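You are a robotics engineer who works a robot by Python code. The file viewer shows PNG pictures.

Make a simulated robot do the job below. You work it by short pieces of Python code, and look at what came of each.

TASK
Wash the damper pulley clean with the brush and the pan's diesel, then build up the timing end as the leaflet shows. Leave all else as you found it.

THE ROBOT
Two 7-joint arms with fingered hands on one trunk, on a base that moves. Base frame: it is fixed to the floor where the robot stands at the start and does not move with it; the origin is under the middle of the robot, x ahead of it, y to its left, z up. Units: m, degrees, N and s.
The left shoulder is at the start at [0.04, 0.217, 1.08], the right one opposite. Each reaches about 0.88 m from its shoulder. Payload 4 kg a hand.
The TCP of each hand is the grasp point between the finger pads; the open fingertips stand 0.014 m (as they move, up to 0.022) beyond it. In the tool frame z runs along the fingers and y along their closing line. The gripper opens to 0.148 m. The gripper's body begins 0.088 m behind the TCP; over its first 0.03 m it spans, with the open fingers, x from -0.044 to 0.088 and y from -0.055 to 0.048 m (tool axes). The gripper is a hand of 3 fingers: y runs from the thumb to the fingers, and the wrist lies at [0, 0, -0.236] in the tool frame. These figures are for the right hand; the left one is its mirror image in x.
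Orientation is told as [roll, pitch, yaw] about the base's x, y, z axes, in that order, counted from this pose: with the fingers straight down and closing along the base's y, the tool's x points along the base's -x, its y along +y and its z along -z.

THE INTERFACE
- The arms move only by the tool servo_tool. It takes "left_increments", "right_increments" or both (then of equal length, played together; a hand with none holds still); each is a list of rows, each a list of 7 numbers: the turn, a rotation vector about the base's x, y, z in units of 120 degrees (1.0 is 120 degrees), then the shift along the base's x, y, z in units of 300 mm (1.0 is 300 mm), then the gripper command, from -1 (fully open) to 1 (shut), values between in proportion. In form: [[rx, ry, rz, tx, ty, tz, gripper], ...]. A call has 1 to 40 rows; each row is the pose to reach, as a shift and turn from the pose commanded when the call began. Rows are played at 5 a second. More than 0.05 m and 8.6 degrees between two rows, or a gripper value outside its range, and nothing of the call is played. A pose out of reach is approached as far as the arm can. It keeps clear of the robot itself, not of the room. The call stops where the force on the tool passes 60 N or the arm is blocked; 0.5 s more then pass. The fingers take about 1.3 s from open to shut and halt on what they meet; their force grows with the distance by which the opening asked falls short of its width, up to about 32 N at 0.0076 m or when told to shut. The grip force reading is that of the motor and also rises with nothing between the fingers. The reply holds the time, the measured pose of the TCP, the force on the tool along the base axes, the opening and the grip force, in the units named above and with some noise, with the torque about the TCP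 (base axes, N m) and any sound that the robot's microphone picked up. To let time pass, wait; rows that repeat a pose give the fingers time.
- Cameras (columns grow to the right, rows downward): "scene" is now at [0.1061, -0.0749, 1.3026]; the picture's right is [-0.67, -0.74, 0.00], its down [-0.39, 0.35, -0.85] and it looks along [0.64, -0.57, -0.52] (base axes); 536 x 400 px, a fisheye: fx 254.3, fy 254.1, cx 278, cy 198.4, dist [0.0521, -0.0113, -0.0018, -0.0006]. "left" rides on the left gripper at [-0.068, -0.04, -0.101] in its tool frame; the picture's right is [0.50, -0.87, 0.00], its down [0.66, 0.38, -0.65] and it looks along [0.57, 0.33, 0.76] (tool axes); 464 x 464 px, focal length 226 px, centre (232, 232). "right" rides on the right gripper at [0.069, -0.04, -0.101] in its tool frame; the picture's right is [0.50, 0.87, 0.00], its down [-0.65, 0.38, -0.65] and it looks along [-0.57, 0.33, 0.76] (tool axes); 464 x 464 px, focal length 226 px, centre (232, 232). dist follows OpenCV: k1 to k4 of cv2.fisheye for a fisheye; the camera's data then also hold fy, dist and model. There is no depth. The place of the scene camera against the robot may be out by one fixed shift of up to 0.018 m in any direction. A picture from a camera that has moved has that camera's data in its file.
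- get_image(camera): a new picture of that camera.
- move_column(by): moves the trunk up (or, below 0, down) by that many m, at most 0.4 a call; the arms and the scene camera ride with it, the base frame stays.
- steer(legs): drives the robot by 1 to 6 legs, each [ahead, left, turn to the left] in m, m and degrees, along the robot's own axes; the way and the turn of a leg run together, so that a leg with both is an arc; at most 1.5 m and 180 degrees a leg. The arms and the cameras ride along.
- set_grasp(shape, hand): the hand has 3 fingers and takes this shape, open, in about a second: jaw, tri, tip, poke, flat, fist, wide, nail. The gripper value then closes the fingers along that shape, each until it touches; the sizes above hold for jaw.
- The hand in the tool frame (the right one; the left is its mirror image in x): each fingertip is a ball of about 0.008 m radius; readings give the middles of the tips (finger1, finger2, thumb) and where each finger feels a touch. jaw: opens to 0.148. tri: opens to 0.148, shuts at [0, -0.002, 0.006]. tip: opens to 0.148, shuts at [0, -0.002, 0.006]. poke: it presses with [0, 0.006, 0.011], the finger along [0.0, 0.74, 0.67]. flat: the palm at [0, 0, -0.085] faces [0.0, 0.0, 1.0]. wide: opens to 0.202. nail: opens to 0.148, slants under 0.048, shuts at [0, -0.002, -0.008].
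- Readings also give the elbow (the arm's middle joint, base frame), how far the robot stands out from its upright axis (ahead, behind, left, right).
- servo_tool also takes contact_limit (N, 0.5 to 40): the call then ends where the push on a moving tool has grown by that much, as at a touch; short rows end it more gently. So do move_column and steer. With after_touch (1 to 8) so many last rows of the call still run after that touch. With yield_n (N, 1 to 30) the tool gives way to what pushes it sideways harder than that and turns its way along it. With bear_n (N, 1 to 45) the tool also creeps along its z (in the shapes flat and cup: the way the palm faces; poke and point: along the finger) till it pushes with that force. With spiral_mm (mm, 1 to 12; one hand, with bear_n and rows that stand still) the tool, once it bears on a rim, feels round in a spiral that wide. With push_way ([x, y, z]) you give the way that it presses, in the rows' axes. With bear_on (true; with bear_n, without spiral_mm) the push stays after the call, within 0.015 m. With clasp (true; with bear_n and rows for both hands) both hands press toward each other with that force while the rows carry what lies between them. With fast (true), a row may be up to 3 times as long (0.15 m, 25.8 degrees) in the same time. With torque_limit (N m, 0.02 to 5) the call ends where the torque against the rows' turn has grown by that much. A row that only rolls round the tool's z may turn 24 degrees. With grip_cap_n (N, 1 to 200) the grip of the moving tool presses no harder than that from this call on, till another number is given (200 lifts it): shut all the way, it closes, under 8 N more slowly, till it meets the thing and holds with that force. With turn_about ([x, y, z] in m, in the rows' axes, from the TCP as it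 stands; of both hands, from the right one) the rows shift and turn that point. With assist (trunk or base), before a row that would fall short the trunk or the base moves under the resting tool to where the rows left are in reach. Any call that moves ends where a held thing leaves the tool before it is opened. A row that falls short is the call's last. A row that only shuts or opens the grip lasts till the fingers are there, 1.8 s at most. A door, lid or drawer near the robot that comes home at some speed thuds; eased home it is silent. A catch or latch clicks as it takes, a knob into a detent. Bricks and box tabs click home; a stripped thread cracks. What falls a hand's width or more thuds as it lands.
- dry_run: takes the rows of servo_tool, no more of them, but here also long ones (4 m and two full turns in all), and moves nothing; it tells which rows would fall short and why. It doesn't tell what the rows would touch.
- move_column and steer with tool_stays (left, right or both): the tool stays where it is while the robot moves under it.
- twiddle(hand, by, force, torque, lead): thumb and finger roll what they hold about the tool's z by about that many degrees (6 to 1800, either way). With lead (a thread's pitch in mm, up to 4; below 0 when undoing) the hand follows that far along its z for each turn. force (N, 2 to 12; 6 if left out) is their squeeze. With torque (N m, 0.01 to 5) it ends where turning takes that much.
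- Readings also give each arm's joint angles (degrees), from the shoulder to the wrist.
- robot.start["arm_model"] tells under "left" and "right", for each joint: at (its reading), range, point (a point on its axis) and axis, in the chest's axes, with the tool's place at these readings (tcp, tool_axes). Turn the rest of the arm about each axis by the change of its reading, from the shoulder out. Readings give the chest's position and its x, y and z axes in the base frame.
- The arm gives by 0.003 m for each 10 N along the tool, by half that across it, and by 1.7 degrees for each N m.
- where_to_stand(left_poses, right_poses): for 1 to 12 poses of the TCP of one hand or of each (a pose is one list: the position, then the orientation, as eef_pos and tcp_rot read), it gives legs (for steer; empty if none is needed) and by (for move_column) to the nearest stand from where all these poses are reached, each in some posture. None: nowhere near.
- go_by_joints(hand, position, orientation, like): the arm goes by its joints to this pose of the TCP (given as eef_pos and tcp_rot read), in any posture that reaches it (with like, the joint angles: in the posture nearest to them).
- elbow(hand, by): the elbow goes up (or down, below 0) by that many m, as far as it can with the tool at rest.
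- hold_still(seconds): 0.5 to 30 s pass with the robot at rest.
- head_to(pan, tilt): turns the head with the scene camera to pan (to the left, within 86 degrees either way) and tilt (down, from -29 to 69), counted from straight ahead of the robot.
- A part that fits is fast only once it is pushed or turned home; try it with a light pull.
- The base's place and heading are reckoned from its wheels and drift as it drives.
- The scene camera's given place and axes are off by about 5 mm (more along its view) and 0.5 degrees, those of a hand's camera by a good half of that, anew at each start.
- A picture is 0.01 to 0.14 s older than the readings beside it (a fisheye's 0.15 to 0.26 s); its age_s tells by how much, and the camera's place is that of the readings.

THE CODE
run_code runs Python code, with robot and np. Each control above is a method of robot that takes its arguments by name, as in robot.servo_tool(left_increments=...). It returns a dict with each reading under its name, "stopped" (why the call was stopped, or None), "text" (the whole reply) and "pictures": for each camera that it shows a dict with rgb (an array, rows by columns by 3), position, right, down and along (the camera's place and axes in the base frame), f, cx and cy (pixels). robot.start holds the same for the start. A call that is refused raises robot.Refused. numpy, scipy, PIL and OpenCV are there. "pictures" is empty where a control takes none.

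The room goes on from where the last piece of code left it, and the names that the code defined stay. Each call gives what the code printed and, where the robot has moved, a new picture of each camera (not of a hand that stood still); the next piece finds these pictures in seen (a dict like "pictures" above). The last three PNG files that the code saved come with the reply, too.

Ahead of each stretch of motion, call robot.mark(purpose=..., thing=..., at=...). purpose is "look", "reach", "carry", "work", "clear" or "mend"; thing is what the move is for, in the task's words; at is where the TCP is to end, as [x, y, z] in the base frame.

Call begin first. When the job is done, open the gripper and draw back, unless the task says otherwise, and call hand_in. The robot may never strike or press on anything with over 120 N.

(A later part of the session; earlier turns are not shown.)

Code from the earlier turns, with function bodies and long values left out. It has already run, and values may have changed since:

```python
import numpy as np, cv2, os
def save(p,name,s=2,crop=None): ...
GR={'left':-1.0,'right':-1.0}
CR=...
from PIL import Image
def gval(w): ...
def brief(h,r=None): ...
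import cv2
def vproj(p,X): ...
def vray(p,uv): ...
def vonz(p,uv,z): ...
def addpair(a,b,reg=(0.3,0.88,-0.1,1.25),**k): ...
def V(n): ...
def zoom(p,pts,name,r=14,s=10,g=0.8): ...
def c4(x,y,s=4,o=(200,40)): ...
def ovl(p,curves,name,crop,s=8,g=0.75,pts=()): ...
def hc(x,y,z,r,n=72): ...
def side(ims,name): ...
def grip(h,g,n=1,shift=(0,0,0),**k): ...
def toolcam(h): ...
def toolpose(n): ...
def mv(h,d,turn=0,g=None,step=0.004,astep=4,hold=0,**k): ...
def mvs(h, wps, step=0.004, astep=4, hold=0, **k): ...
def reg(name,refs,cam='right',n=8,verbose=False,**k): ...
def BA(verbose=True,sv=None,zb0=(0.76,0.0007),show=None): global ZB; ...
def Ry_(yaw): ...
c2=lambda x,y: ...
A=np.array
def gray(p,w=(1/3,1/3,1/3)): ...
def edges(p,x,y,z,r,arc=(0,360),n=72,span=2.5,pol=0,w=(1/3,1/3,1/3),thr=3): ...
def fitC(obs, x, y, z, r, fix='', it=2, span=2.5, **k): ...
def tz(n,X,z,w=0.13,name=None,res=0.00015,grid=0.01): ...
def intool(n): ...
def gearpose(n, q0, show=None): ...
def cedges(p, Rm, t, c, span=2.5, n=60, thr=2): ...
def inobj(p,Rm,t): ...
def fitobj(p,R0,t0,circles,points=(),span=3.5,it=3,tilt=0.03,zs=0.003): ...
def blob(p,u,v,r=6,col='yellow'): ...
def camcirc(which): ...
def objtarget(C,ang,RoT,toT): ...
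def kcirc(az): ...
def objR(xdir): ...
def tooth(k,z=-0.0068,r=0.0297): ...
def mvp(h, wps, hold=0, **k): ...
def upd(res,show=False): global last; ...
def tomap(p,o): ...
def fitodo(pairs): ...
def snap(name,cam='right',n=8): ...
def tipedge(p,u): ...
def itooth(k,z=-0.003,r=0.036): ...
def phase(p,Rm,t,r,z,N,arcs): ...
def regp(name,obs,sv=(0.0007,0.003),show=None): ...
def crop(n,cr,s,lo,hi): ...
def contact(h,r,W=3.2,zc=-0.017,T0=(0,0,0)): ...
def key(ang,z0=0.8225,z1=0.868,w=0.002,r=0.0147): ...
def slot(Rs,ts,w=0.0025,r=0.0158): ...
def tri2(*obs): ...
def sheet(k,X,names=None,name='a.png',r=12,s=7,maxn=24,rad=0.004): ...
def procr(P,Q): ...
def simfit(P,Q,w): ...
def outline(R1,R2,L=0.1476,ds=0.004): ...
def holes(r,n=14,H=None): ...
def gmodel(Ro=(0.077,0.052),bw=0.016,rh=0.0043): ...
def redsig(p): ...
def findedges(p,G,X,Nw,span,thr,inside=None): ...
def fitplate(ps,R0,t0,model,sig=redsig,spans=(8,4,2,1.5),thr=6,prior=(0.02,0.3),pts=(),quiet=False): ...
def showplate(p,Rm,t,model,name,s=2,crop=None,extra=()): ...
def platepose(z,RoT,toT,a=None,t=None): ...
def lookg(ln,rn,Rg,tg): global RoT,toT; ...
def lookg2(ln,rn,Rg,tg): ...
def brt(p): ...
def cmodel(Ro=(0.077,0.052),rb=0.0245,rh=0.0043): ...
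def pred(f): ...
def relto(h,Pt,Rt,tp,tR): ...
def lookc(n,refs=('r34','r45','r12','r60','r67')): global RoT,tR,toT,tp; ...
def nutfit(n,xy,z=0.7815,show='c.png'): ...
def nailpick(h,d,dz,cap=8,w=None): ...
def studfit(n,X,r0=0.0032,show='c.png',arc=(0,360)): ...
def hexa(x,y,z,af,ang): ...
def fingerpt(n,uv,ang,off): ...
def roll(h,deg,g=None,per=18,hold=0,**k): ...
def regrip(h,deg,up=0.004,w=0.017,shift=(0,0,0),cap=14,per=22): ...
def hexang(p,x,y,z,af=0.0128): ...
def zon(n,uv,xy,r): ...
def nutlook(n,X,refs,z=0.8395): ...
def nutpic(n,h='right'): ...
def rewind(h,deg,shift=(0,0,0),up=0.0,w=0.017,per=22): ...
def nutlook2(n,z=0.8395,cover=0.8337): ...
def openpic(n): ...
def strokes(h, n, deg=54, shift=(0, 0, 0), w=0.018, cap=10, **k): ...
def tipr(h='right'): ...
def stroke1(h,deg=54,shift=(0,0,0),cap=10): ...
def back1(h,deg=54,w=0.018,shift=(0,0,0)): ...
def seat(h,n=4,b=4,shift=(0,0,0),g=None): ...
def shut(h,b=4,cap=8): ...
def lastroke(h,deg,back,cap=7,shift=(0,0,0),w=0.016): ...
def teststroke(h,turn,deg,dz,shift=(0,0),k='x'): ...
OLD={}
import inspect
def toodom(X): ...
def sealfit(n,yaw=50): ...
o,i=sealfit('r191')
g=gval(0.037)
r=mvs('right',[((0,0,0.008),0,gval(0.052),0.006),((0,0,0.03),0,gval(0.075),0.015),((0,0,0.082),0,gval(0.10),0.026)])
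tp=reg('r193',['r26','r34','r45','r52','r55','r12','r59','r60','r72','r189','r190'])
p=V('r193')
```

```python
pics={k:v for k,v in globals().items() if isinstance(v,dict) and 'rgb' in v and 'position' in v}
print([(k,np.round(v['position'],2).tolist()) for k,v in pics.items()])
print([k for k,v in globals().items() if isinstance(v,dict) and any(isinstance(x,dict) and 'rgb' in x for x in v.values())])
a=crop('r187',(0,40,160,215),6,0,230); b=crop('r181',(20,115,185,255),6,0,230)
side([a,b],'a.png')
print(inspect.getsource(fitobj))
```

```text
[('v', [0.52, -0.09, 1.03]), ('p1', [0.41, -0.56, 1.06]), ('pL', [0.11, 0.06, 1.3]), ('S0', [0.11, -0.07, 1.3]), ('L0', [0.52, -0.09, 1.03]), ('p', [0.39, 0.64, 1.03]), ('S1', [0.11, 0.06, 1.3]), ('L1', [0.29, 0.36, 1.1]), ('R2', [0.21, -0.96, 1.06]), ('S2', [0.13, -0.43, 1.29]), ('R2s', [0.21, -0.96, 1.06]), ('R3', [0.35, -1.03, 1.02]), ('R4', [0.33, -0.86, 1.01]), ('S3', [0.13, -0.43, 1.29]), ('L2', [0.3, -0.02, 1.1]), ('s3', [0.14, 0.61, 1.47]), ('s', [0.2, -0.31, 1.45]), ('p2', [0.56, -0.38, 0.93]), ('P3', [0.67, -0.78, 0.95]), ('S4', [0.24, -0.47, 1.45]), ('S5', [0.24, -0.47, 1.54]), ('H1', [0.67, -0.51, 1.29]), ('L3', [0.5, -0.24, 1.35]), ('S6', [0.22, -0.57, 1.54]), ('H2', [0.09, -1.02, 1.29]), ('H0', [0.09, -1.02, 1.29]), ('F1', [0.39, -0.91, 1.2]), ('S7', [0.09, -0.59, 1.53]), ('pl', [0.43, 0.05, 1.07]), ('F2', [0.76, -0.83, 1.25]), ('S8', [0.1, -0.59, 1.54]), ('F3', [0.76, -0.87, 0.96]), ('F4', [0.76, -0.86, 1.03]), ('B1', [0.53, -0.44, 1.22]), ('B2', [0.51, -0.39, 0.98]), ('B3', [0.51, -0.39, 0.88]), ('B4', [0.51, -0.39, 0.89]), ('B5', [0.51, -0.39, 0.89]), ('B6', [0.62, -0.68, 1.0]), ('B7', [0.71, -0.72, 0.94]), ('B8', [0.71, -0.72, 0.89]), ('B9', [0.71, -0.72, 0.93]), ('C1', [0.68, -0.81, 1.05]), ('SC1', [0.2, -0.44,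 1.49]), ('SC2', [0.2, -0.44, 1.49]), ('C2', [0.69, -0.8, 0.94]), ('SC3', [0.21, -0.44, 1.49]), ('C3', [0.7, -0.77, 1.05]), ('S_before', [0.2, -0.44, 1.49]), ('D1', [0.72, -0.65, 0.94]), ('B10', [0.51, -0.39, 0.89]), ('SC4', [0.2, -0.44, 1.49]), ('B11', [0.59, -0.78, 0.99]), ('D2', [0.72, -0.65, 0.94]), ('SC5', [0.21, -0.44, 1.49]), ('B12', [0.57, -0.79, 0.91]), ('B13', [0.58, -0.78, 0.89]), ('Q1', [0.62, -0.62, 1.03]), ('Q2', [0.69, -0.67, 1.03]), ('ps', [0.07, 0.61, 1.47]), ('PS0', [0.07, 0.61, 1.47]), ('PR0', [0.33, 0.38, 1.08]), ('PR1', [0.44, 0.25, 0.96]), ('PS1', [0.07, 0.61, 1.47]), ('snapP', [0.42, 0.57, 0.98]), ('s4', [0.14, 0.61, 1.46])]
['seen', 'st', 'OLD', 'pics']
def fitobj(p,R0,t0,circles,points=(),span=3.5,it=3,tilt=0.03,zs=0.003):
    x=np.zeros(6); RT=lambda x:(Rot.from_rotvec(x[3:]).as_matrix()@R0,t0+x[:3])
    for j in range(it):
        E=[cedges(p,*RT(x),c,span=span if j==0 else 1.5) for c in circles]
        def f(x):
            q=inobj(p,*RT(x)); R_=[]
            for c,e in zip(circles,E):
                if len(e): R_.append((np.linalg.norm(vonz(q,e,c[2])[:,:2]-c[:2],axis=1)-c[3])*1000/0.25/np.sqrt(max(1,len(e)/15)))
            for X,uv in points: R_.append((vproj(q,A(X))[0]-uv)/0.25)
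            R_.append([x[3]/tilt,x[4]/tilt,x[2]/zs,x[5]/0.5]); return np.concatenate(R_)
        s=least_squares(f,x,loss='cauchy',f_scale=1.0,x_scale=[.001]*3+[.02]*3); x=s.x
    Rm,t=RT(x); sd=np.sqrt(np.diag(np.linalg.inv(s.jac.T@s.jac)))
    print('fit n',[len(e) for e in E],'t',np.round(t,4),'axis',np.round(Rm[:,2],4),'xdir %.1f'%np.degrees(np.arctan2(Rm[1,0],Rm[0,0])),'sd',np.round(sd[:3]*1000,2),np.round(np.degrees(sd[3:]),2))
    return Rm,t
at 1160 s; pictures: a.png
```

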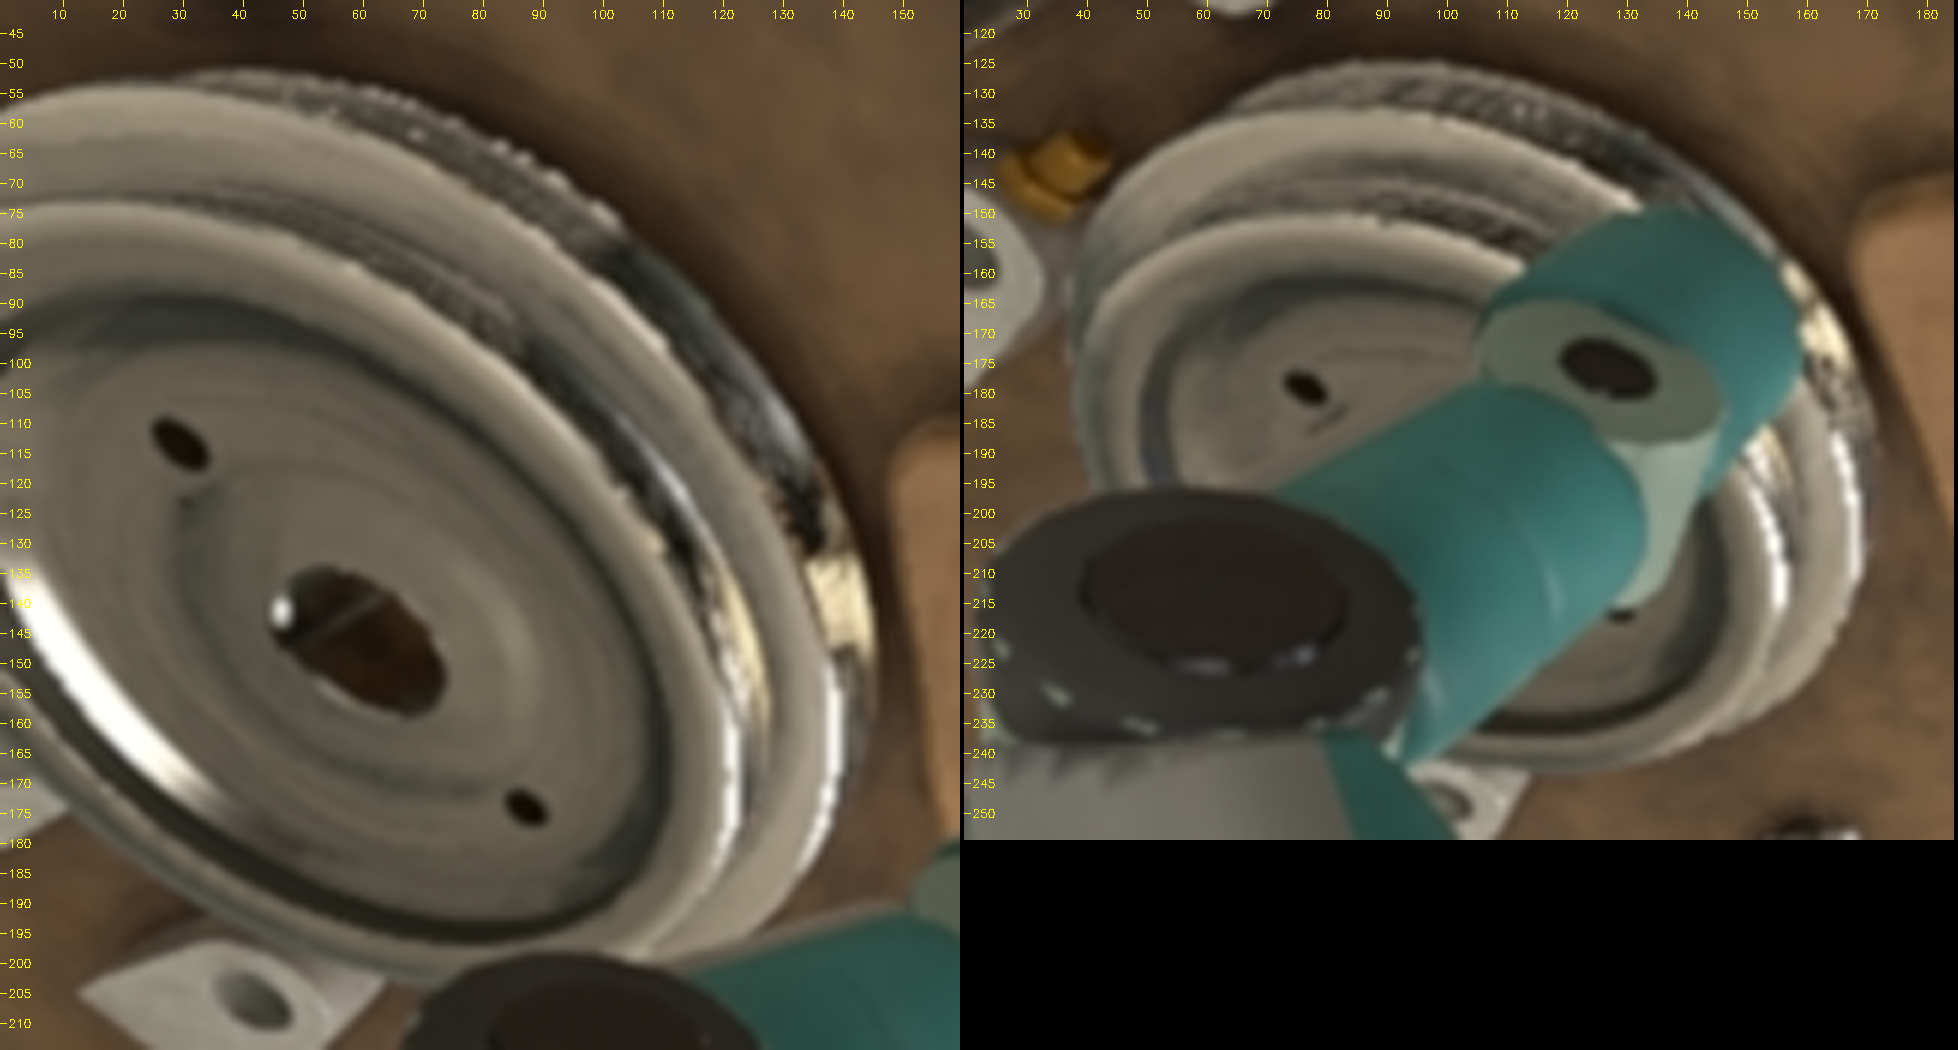

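```python
def sheet(names,name,s=1.0,cols=4):
    ims=[]
    for n in names:
        im=np.asarray(pics[n]['rgb']).astype(np.uint8); im=cv2.resize(im,(int(464*s),int(464*s*im.shape[0]/im.shape[1])),interpolation=cv2.INTER_CUBIC)
        c=np.zeros((int(464*s),int(464*s),3),np.uint8); c[:im.shape[0]]=im; cv2.putText(c,n,(5,20),0,0.7,(255,255,0),2); ims.append(c)
    while len(ims)%cols: ims.append(ims[0]*0)
    Image.fromarray(np.vstack([np.hstack(ims[i:i+cols]) for i in range(0,len(ims),cols)])).save(name)
sheet(['P3','B7','C1','C2','C3','D1','D2','Q1','Q2','B1','B2','SC5'],'a.png')
print(list(OLD.keys())[:40])
```

```text
['pL', 'S0', 'L0', 'S1', 'R2', 'S2', 'R2s', 'R3', 'R4', 'S3', 'L2', 'P3', 'S4', 'S5', 'H1', 'L3', 'S6', 'H2', 'H0', 'F1', 'S7', 'F2', 'S8', 'F3', 'F4', 'B1', 'B2', 'B3', 'B4', 'B5', 'B6', 'B7', 'B8', 'B9', 'C1', 'SC1', 'SC2', 'C2', 'SC3', 'C3']
at 1160 s; pictures: a.png
```

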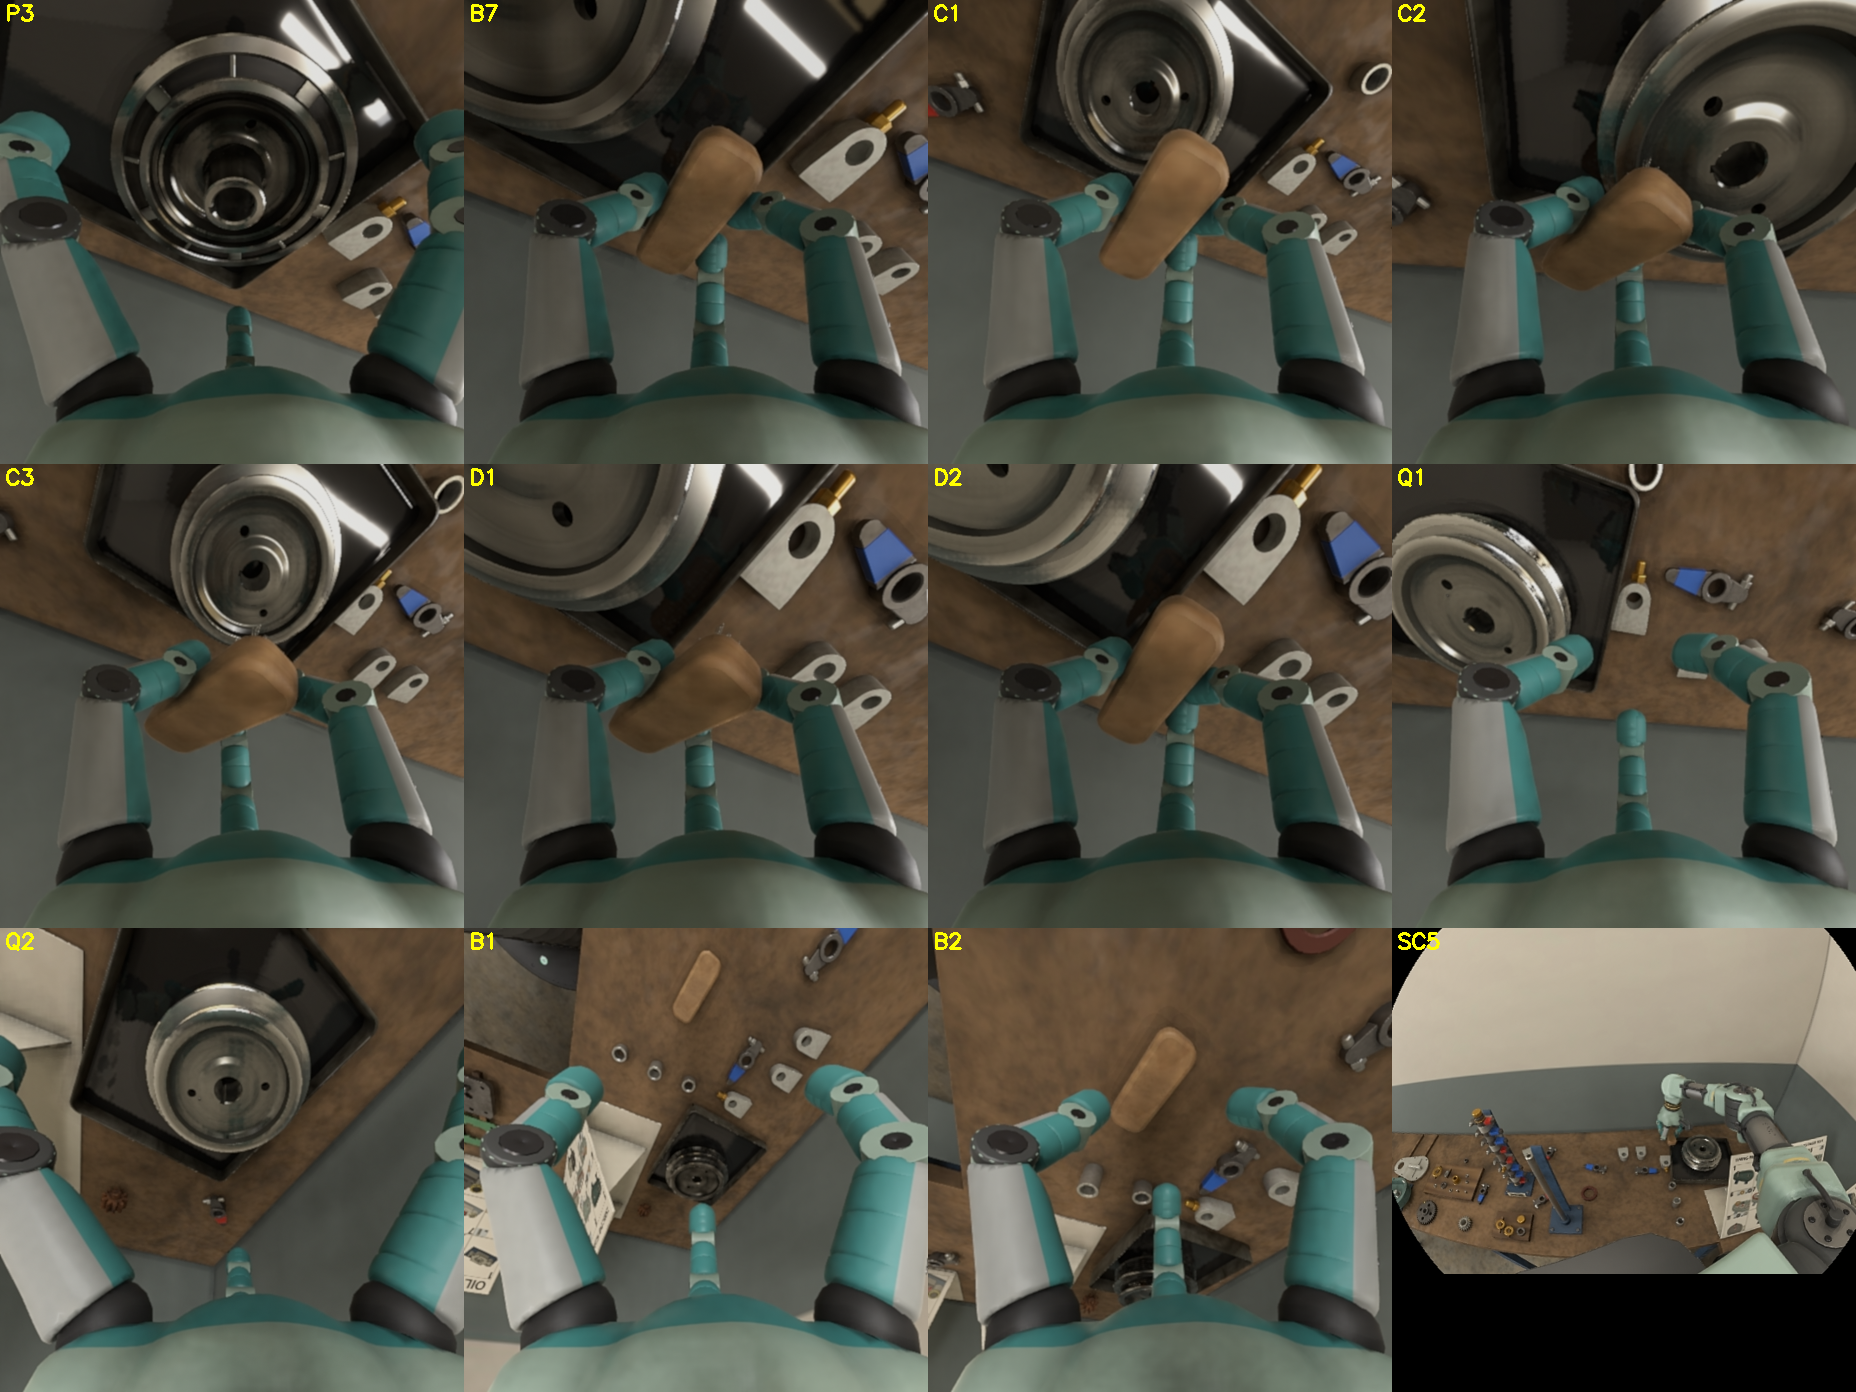

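```python
s=V('s12')
hA=vproj(s,A([0.6225,-0.529,0.83]))[0]; hB=vproj(s,A([0.609,-0.460,0.83]))[0]; hC=vproj(s,A([0.6165,-0.4945,0.83]))[0]
XA=tri2(('r187',(29.7,113.7)),('r181',(76.3,179.2)),('s12',hA)); XB=tri2(('r187',(87.3,174.0)),('s12',hB)); XC=tri2(('r187',(60.3,146.3)),('s12',hC))
print(XA,XB,XC,np.linalg.norm(XA[0]-XB[0]))
```

```text
(array([ 0.6332, -0.5345,  0.8148]), [0.84, 0.7, 0.25]) (array([ 0.6186, -0.4635,  0.8164]), [0.5, 0.5]) (array([ 0.6262, -0.4989,  0.8161]), [0.32, 0.32]) 0.07250324130685463
at 1160 s; pictures: none, as the robot has not moved
```

```python
def pcirc(R,t,L):
    return [(R@hc(0,0,z,r,n=120).T).T+t for z,r in L]
PL=[(0.067,0.0665),(0.067,0.055),(0.048,0.078),(0.021,0.078),(0.0555,0.0128),(0.048,0.0665)]
R0=np.eye(3); t0=A([0.626,-0.499,0.760])
a=ovl(V('r187'),pcirc(R0,t0,PL),None,(0,40,160,215),s=6); b=ovl(V('r181'),pcirc(R0,t0,PL),None,(20,115,185,255),s=6)
side([a,b],'a.png')
a=ovl(V('s12'),pcirc(R0,t0,PL),'b.png',(280,190,350,260),s=14)
```

```text
at 1160 s; pictures: a.png, b.png
```

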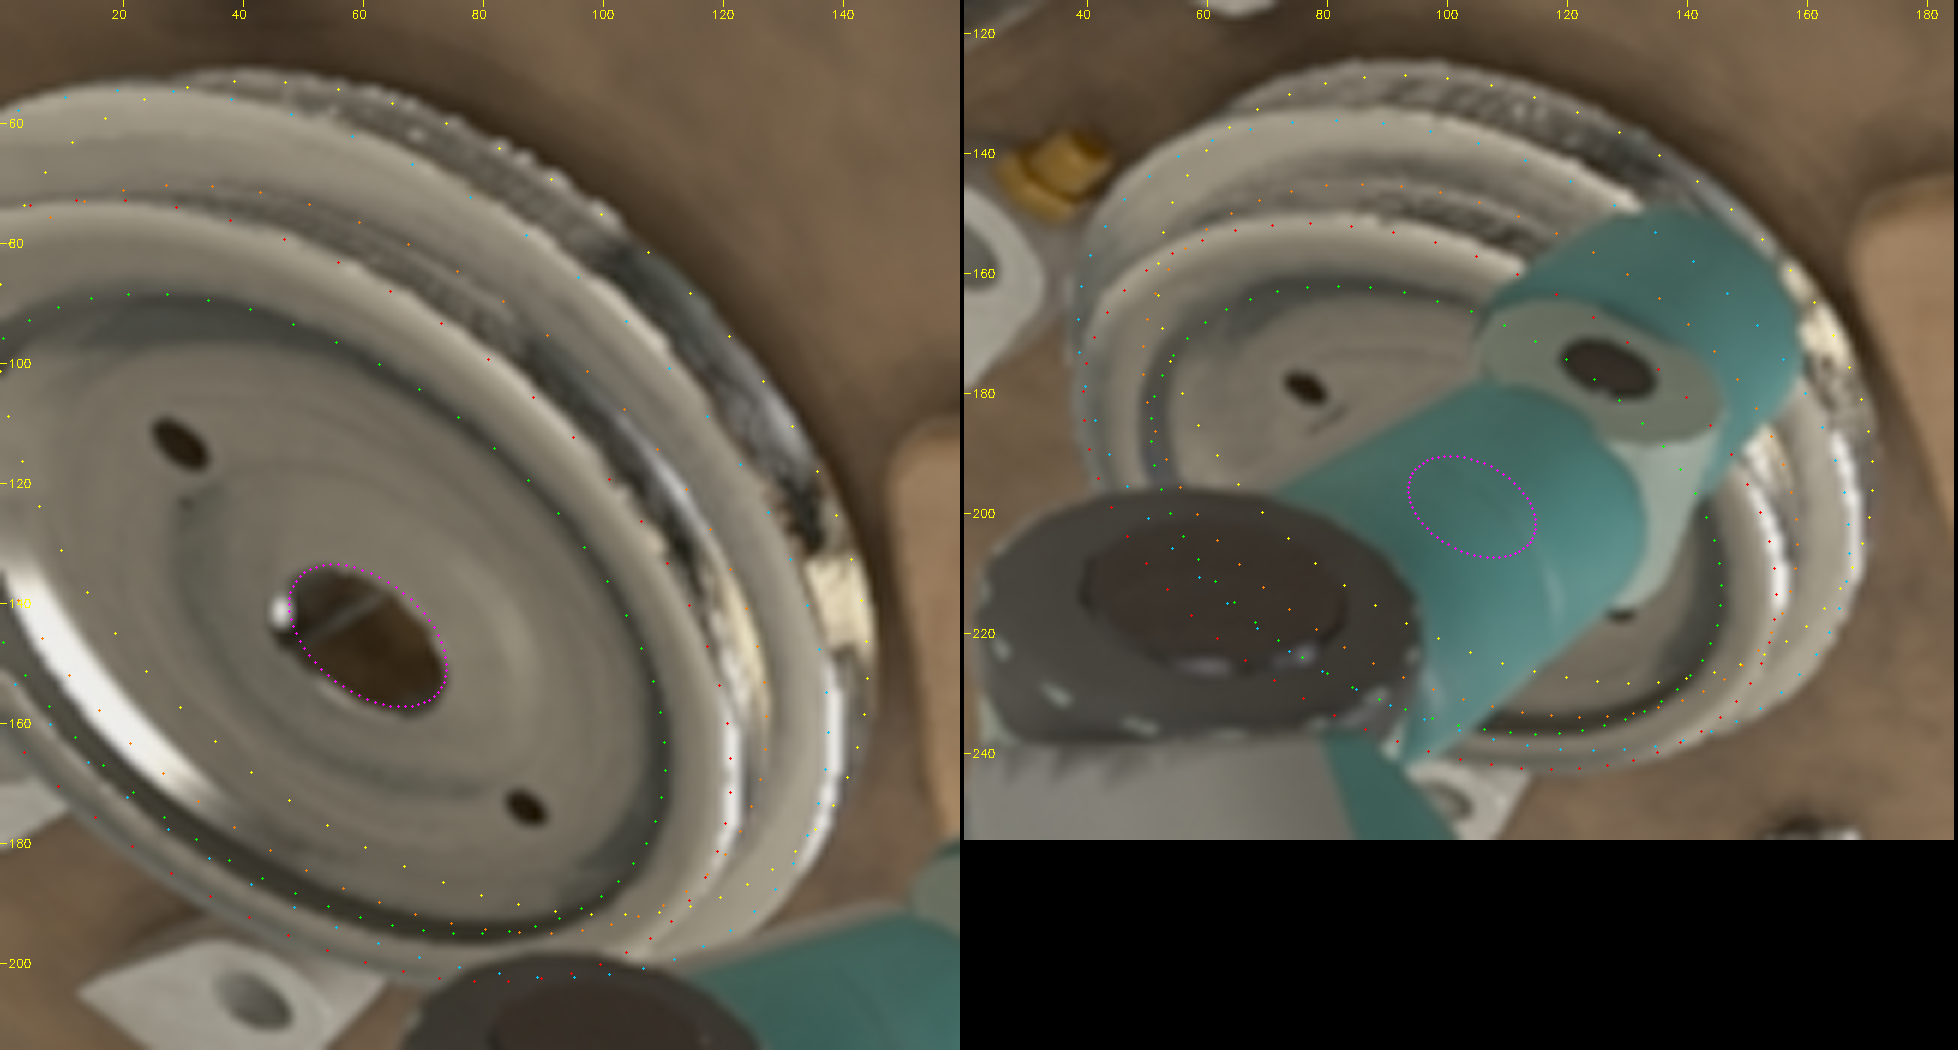

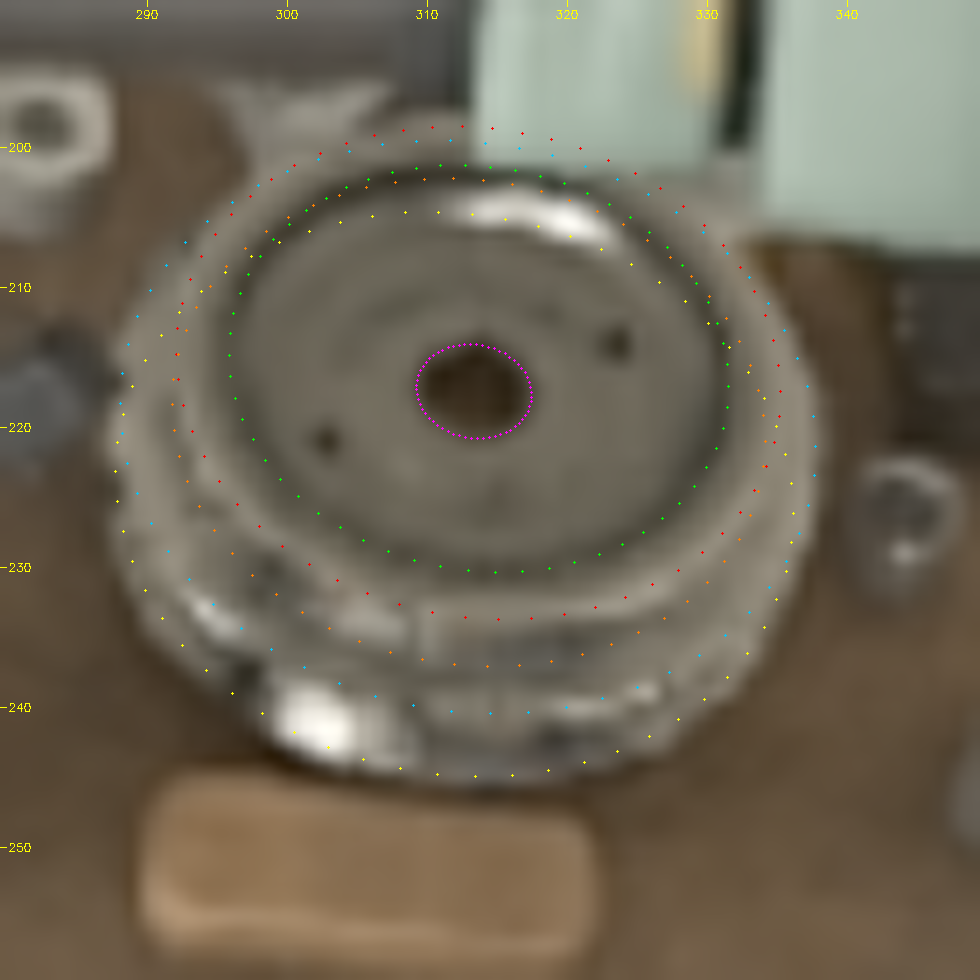

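```python
sheet(['S5','H1','L3','S6','H2','F1','S7','F2','S8','F3','F4','S4'],'a.png')
save(V('r185'),'b.png',s=3)
print('keyway',vonz(V('r187'),A([[46.3,141.5]]),0.8155)-A([0.626,-0.499,0.8155]))
```

```text
keyway [[ 0.0119 -0.0079  0.    ]]
at 1160 s; pictures: a.png, b.png
```

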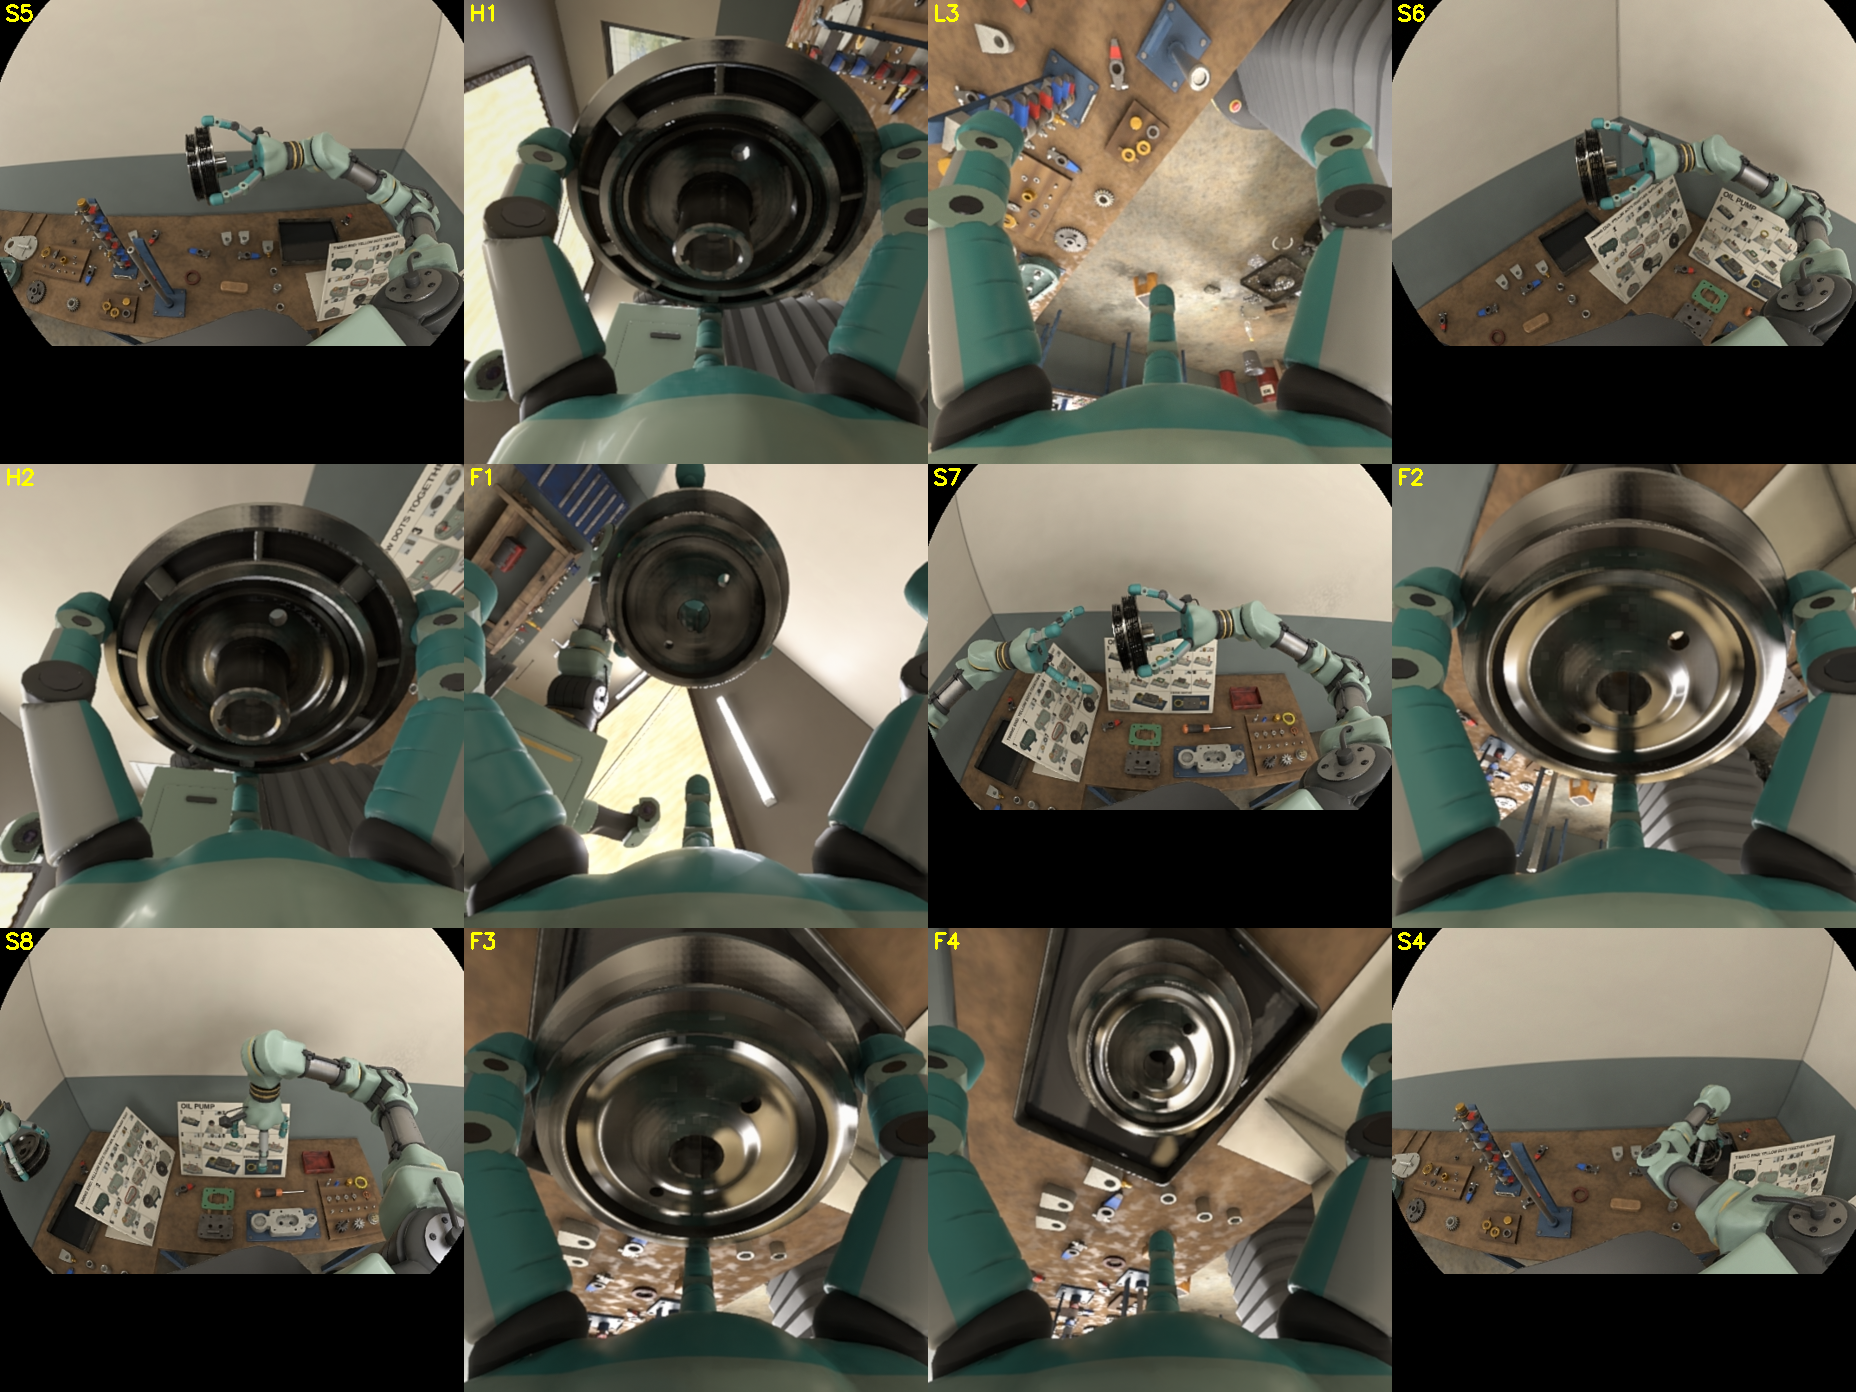

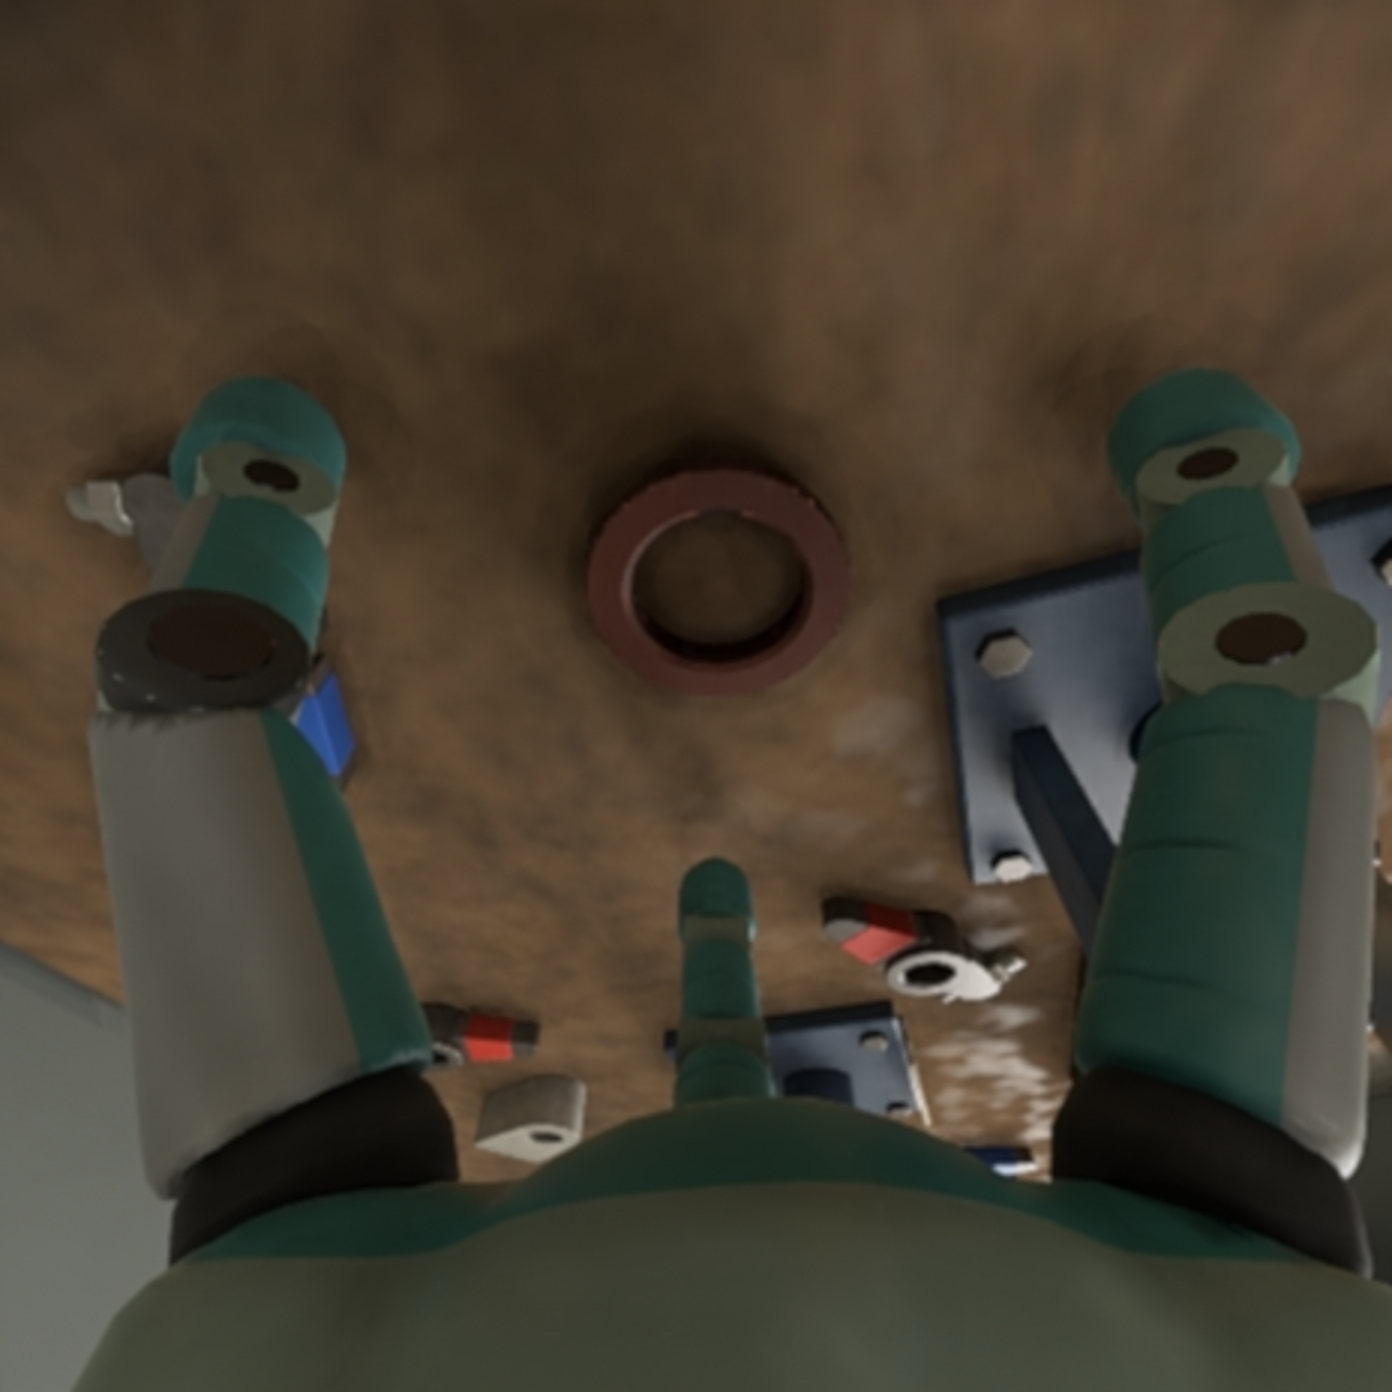

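```python
def cr2(p,c,s):
    u0,v0,u1,v1=c; im=np.asarray(p['rgb'],np.uint8)[v0:v1,u0:u1]; return cv2.resize(im,None,fx=s,fy=s,interpolation=cv2.INTER_CUBIC)
side([cr2(pics['S5'],(200,120,330,245),7),cr2(pics['S7'],(200,125,330,250),7)],'a.png')
side([cr2(pics['F2'],(0,60,232,300),4),cr2(pics['H1'],(0,90,232,330),4)],'b.png')
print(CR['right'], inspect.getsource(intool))
it=intool('r185')
def joint(pt,uv,ang,off):
    d=vray(pt,A([uv],float))[0]; o=A(pt['position']); a=np.radians(ang); e=A([np.cos(a),np.sin(a),0]); n=A([-np.sin(a),np.cos(a),0])
    n=n*np.sign(n@o); t=(off-n@o)/(n@d); X=o+t*d; return round(float(X@e),4),round(float(X[2]),4)
for nm,pts in {'r185 w.145':[((271/3,475/3),-90),((212/3,641/3),-90),((1207/3,463/3),30),((1261/3,637/3),30)],
  'r186 w.053':[((509/3,581/3),-90),((303/3,645/3),-90),((982/3,542/3),30),((1159/3,644/3),30)],
  'r193 w.098':[((128,177),-90),((57,216),-90),((372,166),30),((426,213),30)],
  'H1':[((541-464,156),-90),((518-464,214),-90),((906-464,155),30),((916-464,217),30)]}.items():
    print(nm,[joint(it,A(uv)-0.33,a,0.0095 if i%2==0 else 0.011) for i,(uv,a) in enumerate(pts)])
```

```text
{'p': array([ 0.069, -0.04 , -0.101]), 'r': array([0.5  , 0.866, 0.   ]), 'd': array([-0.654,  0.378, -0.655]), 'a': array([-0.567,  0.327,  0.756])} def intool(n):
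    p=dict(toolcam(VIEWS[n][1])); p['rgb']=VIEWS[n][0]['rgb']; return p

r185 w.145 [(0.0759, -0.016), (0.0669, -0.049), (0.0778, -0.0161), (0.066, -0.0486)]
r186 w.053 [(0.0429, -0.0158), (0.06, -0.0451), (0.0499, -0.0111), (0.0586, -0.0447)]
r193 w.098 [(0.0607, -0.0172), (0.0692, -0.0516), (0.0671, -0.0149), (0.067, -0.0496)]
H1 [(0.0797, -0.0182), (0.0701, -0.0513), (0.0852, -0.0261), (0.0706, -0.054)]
at 1160 s; pictures: a.png, b.png
```

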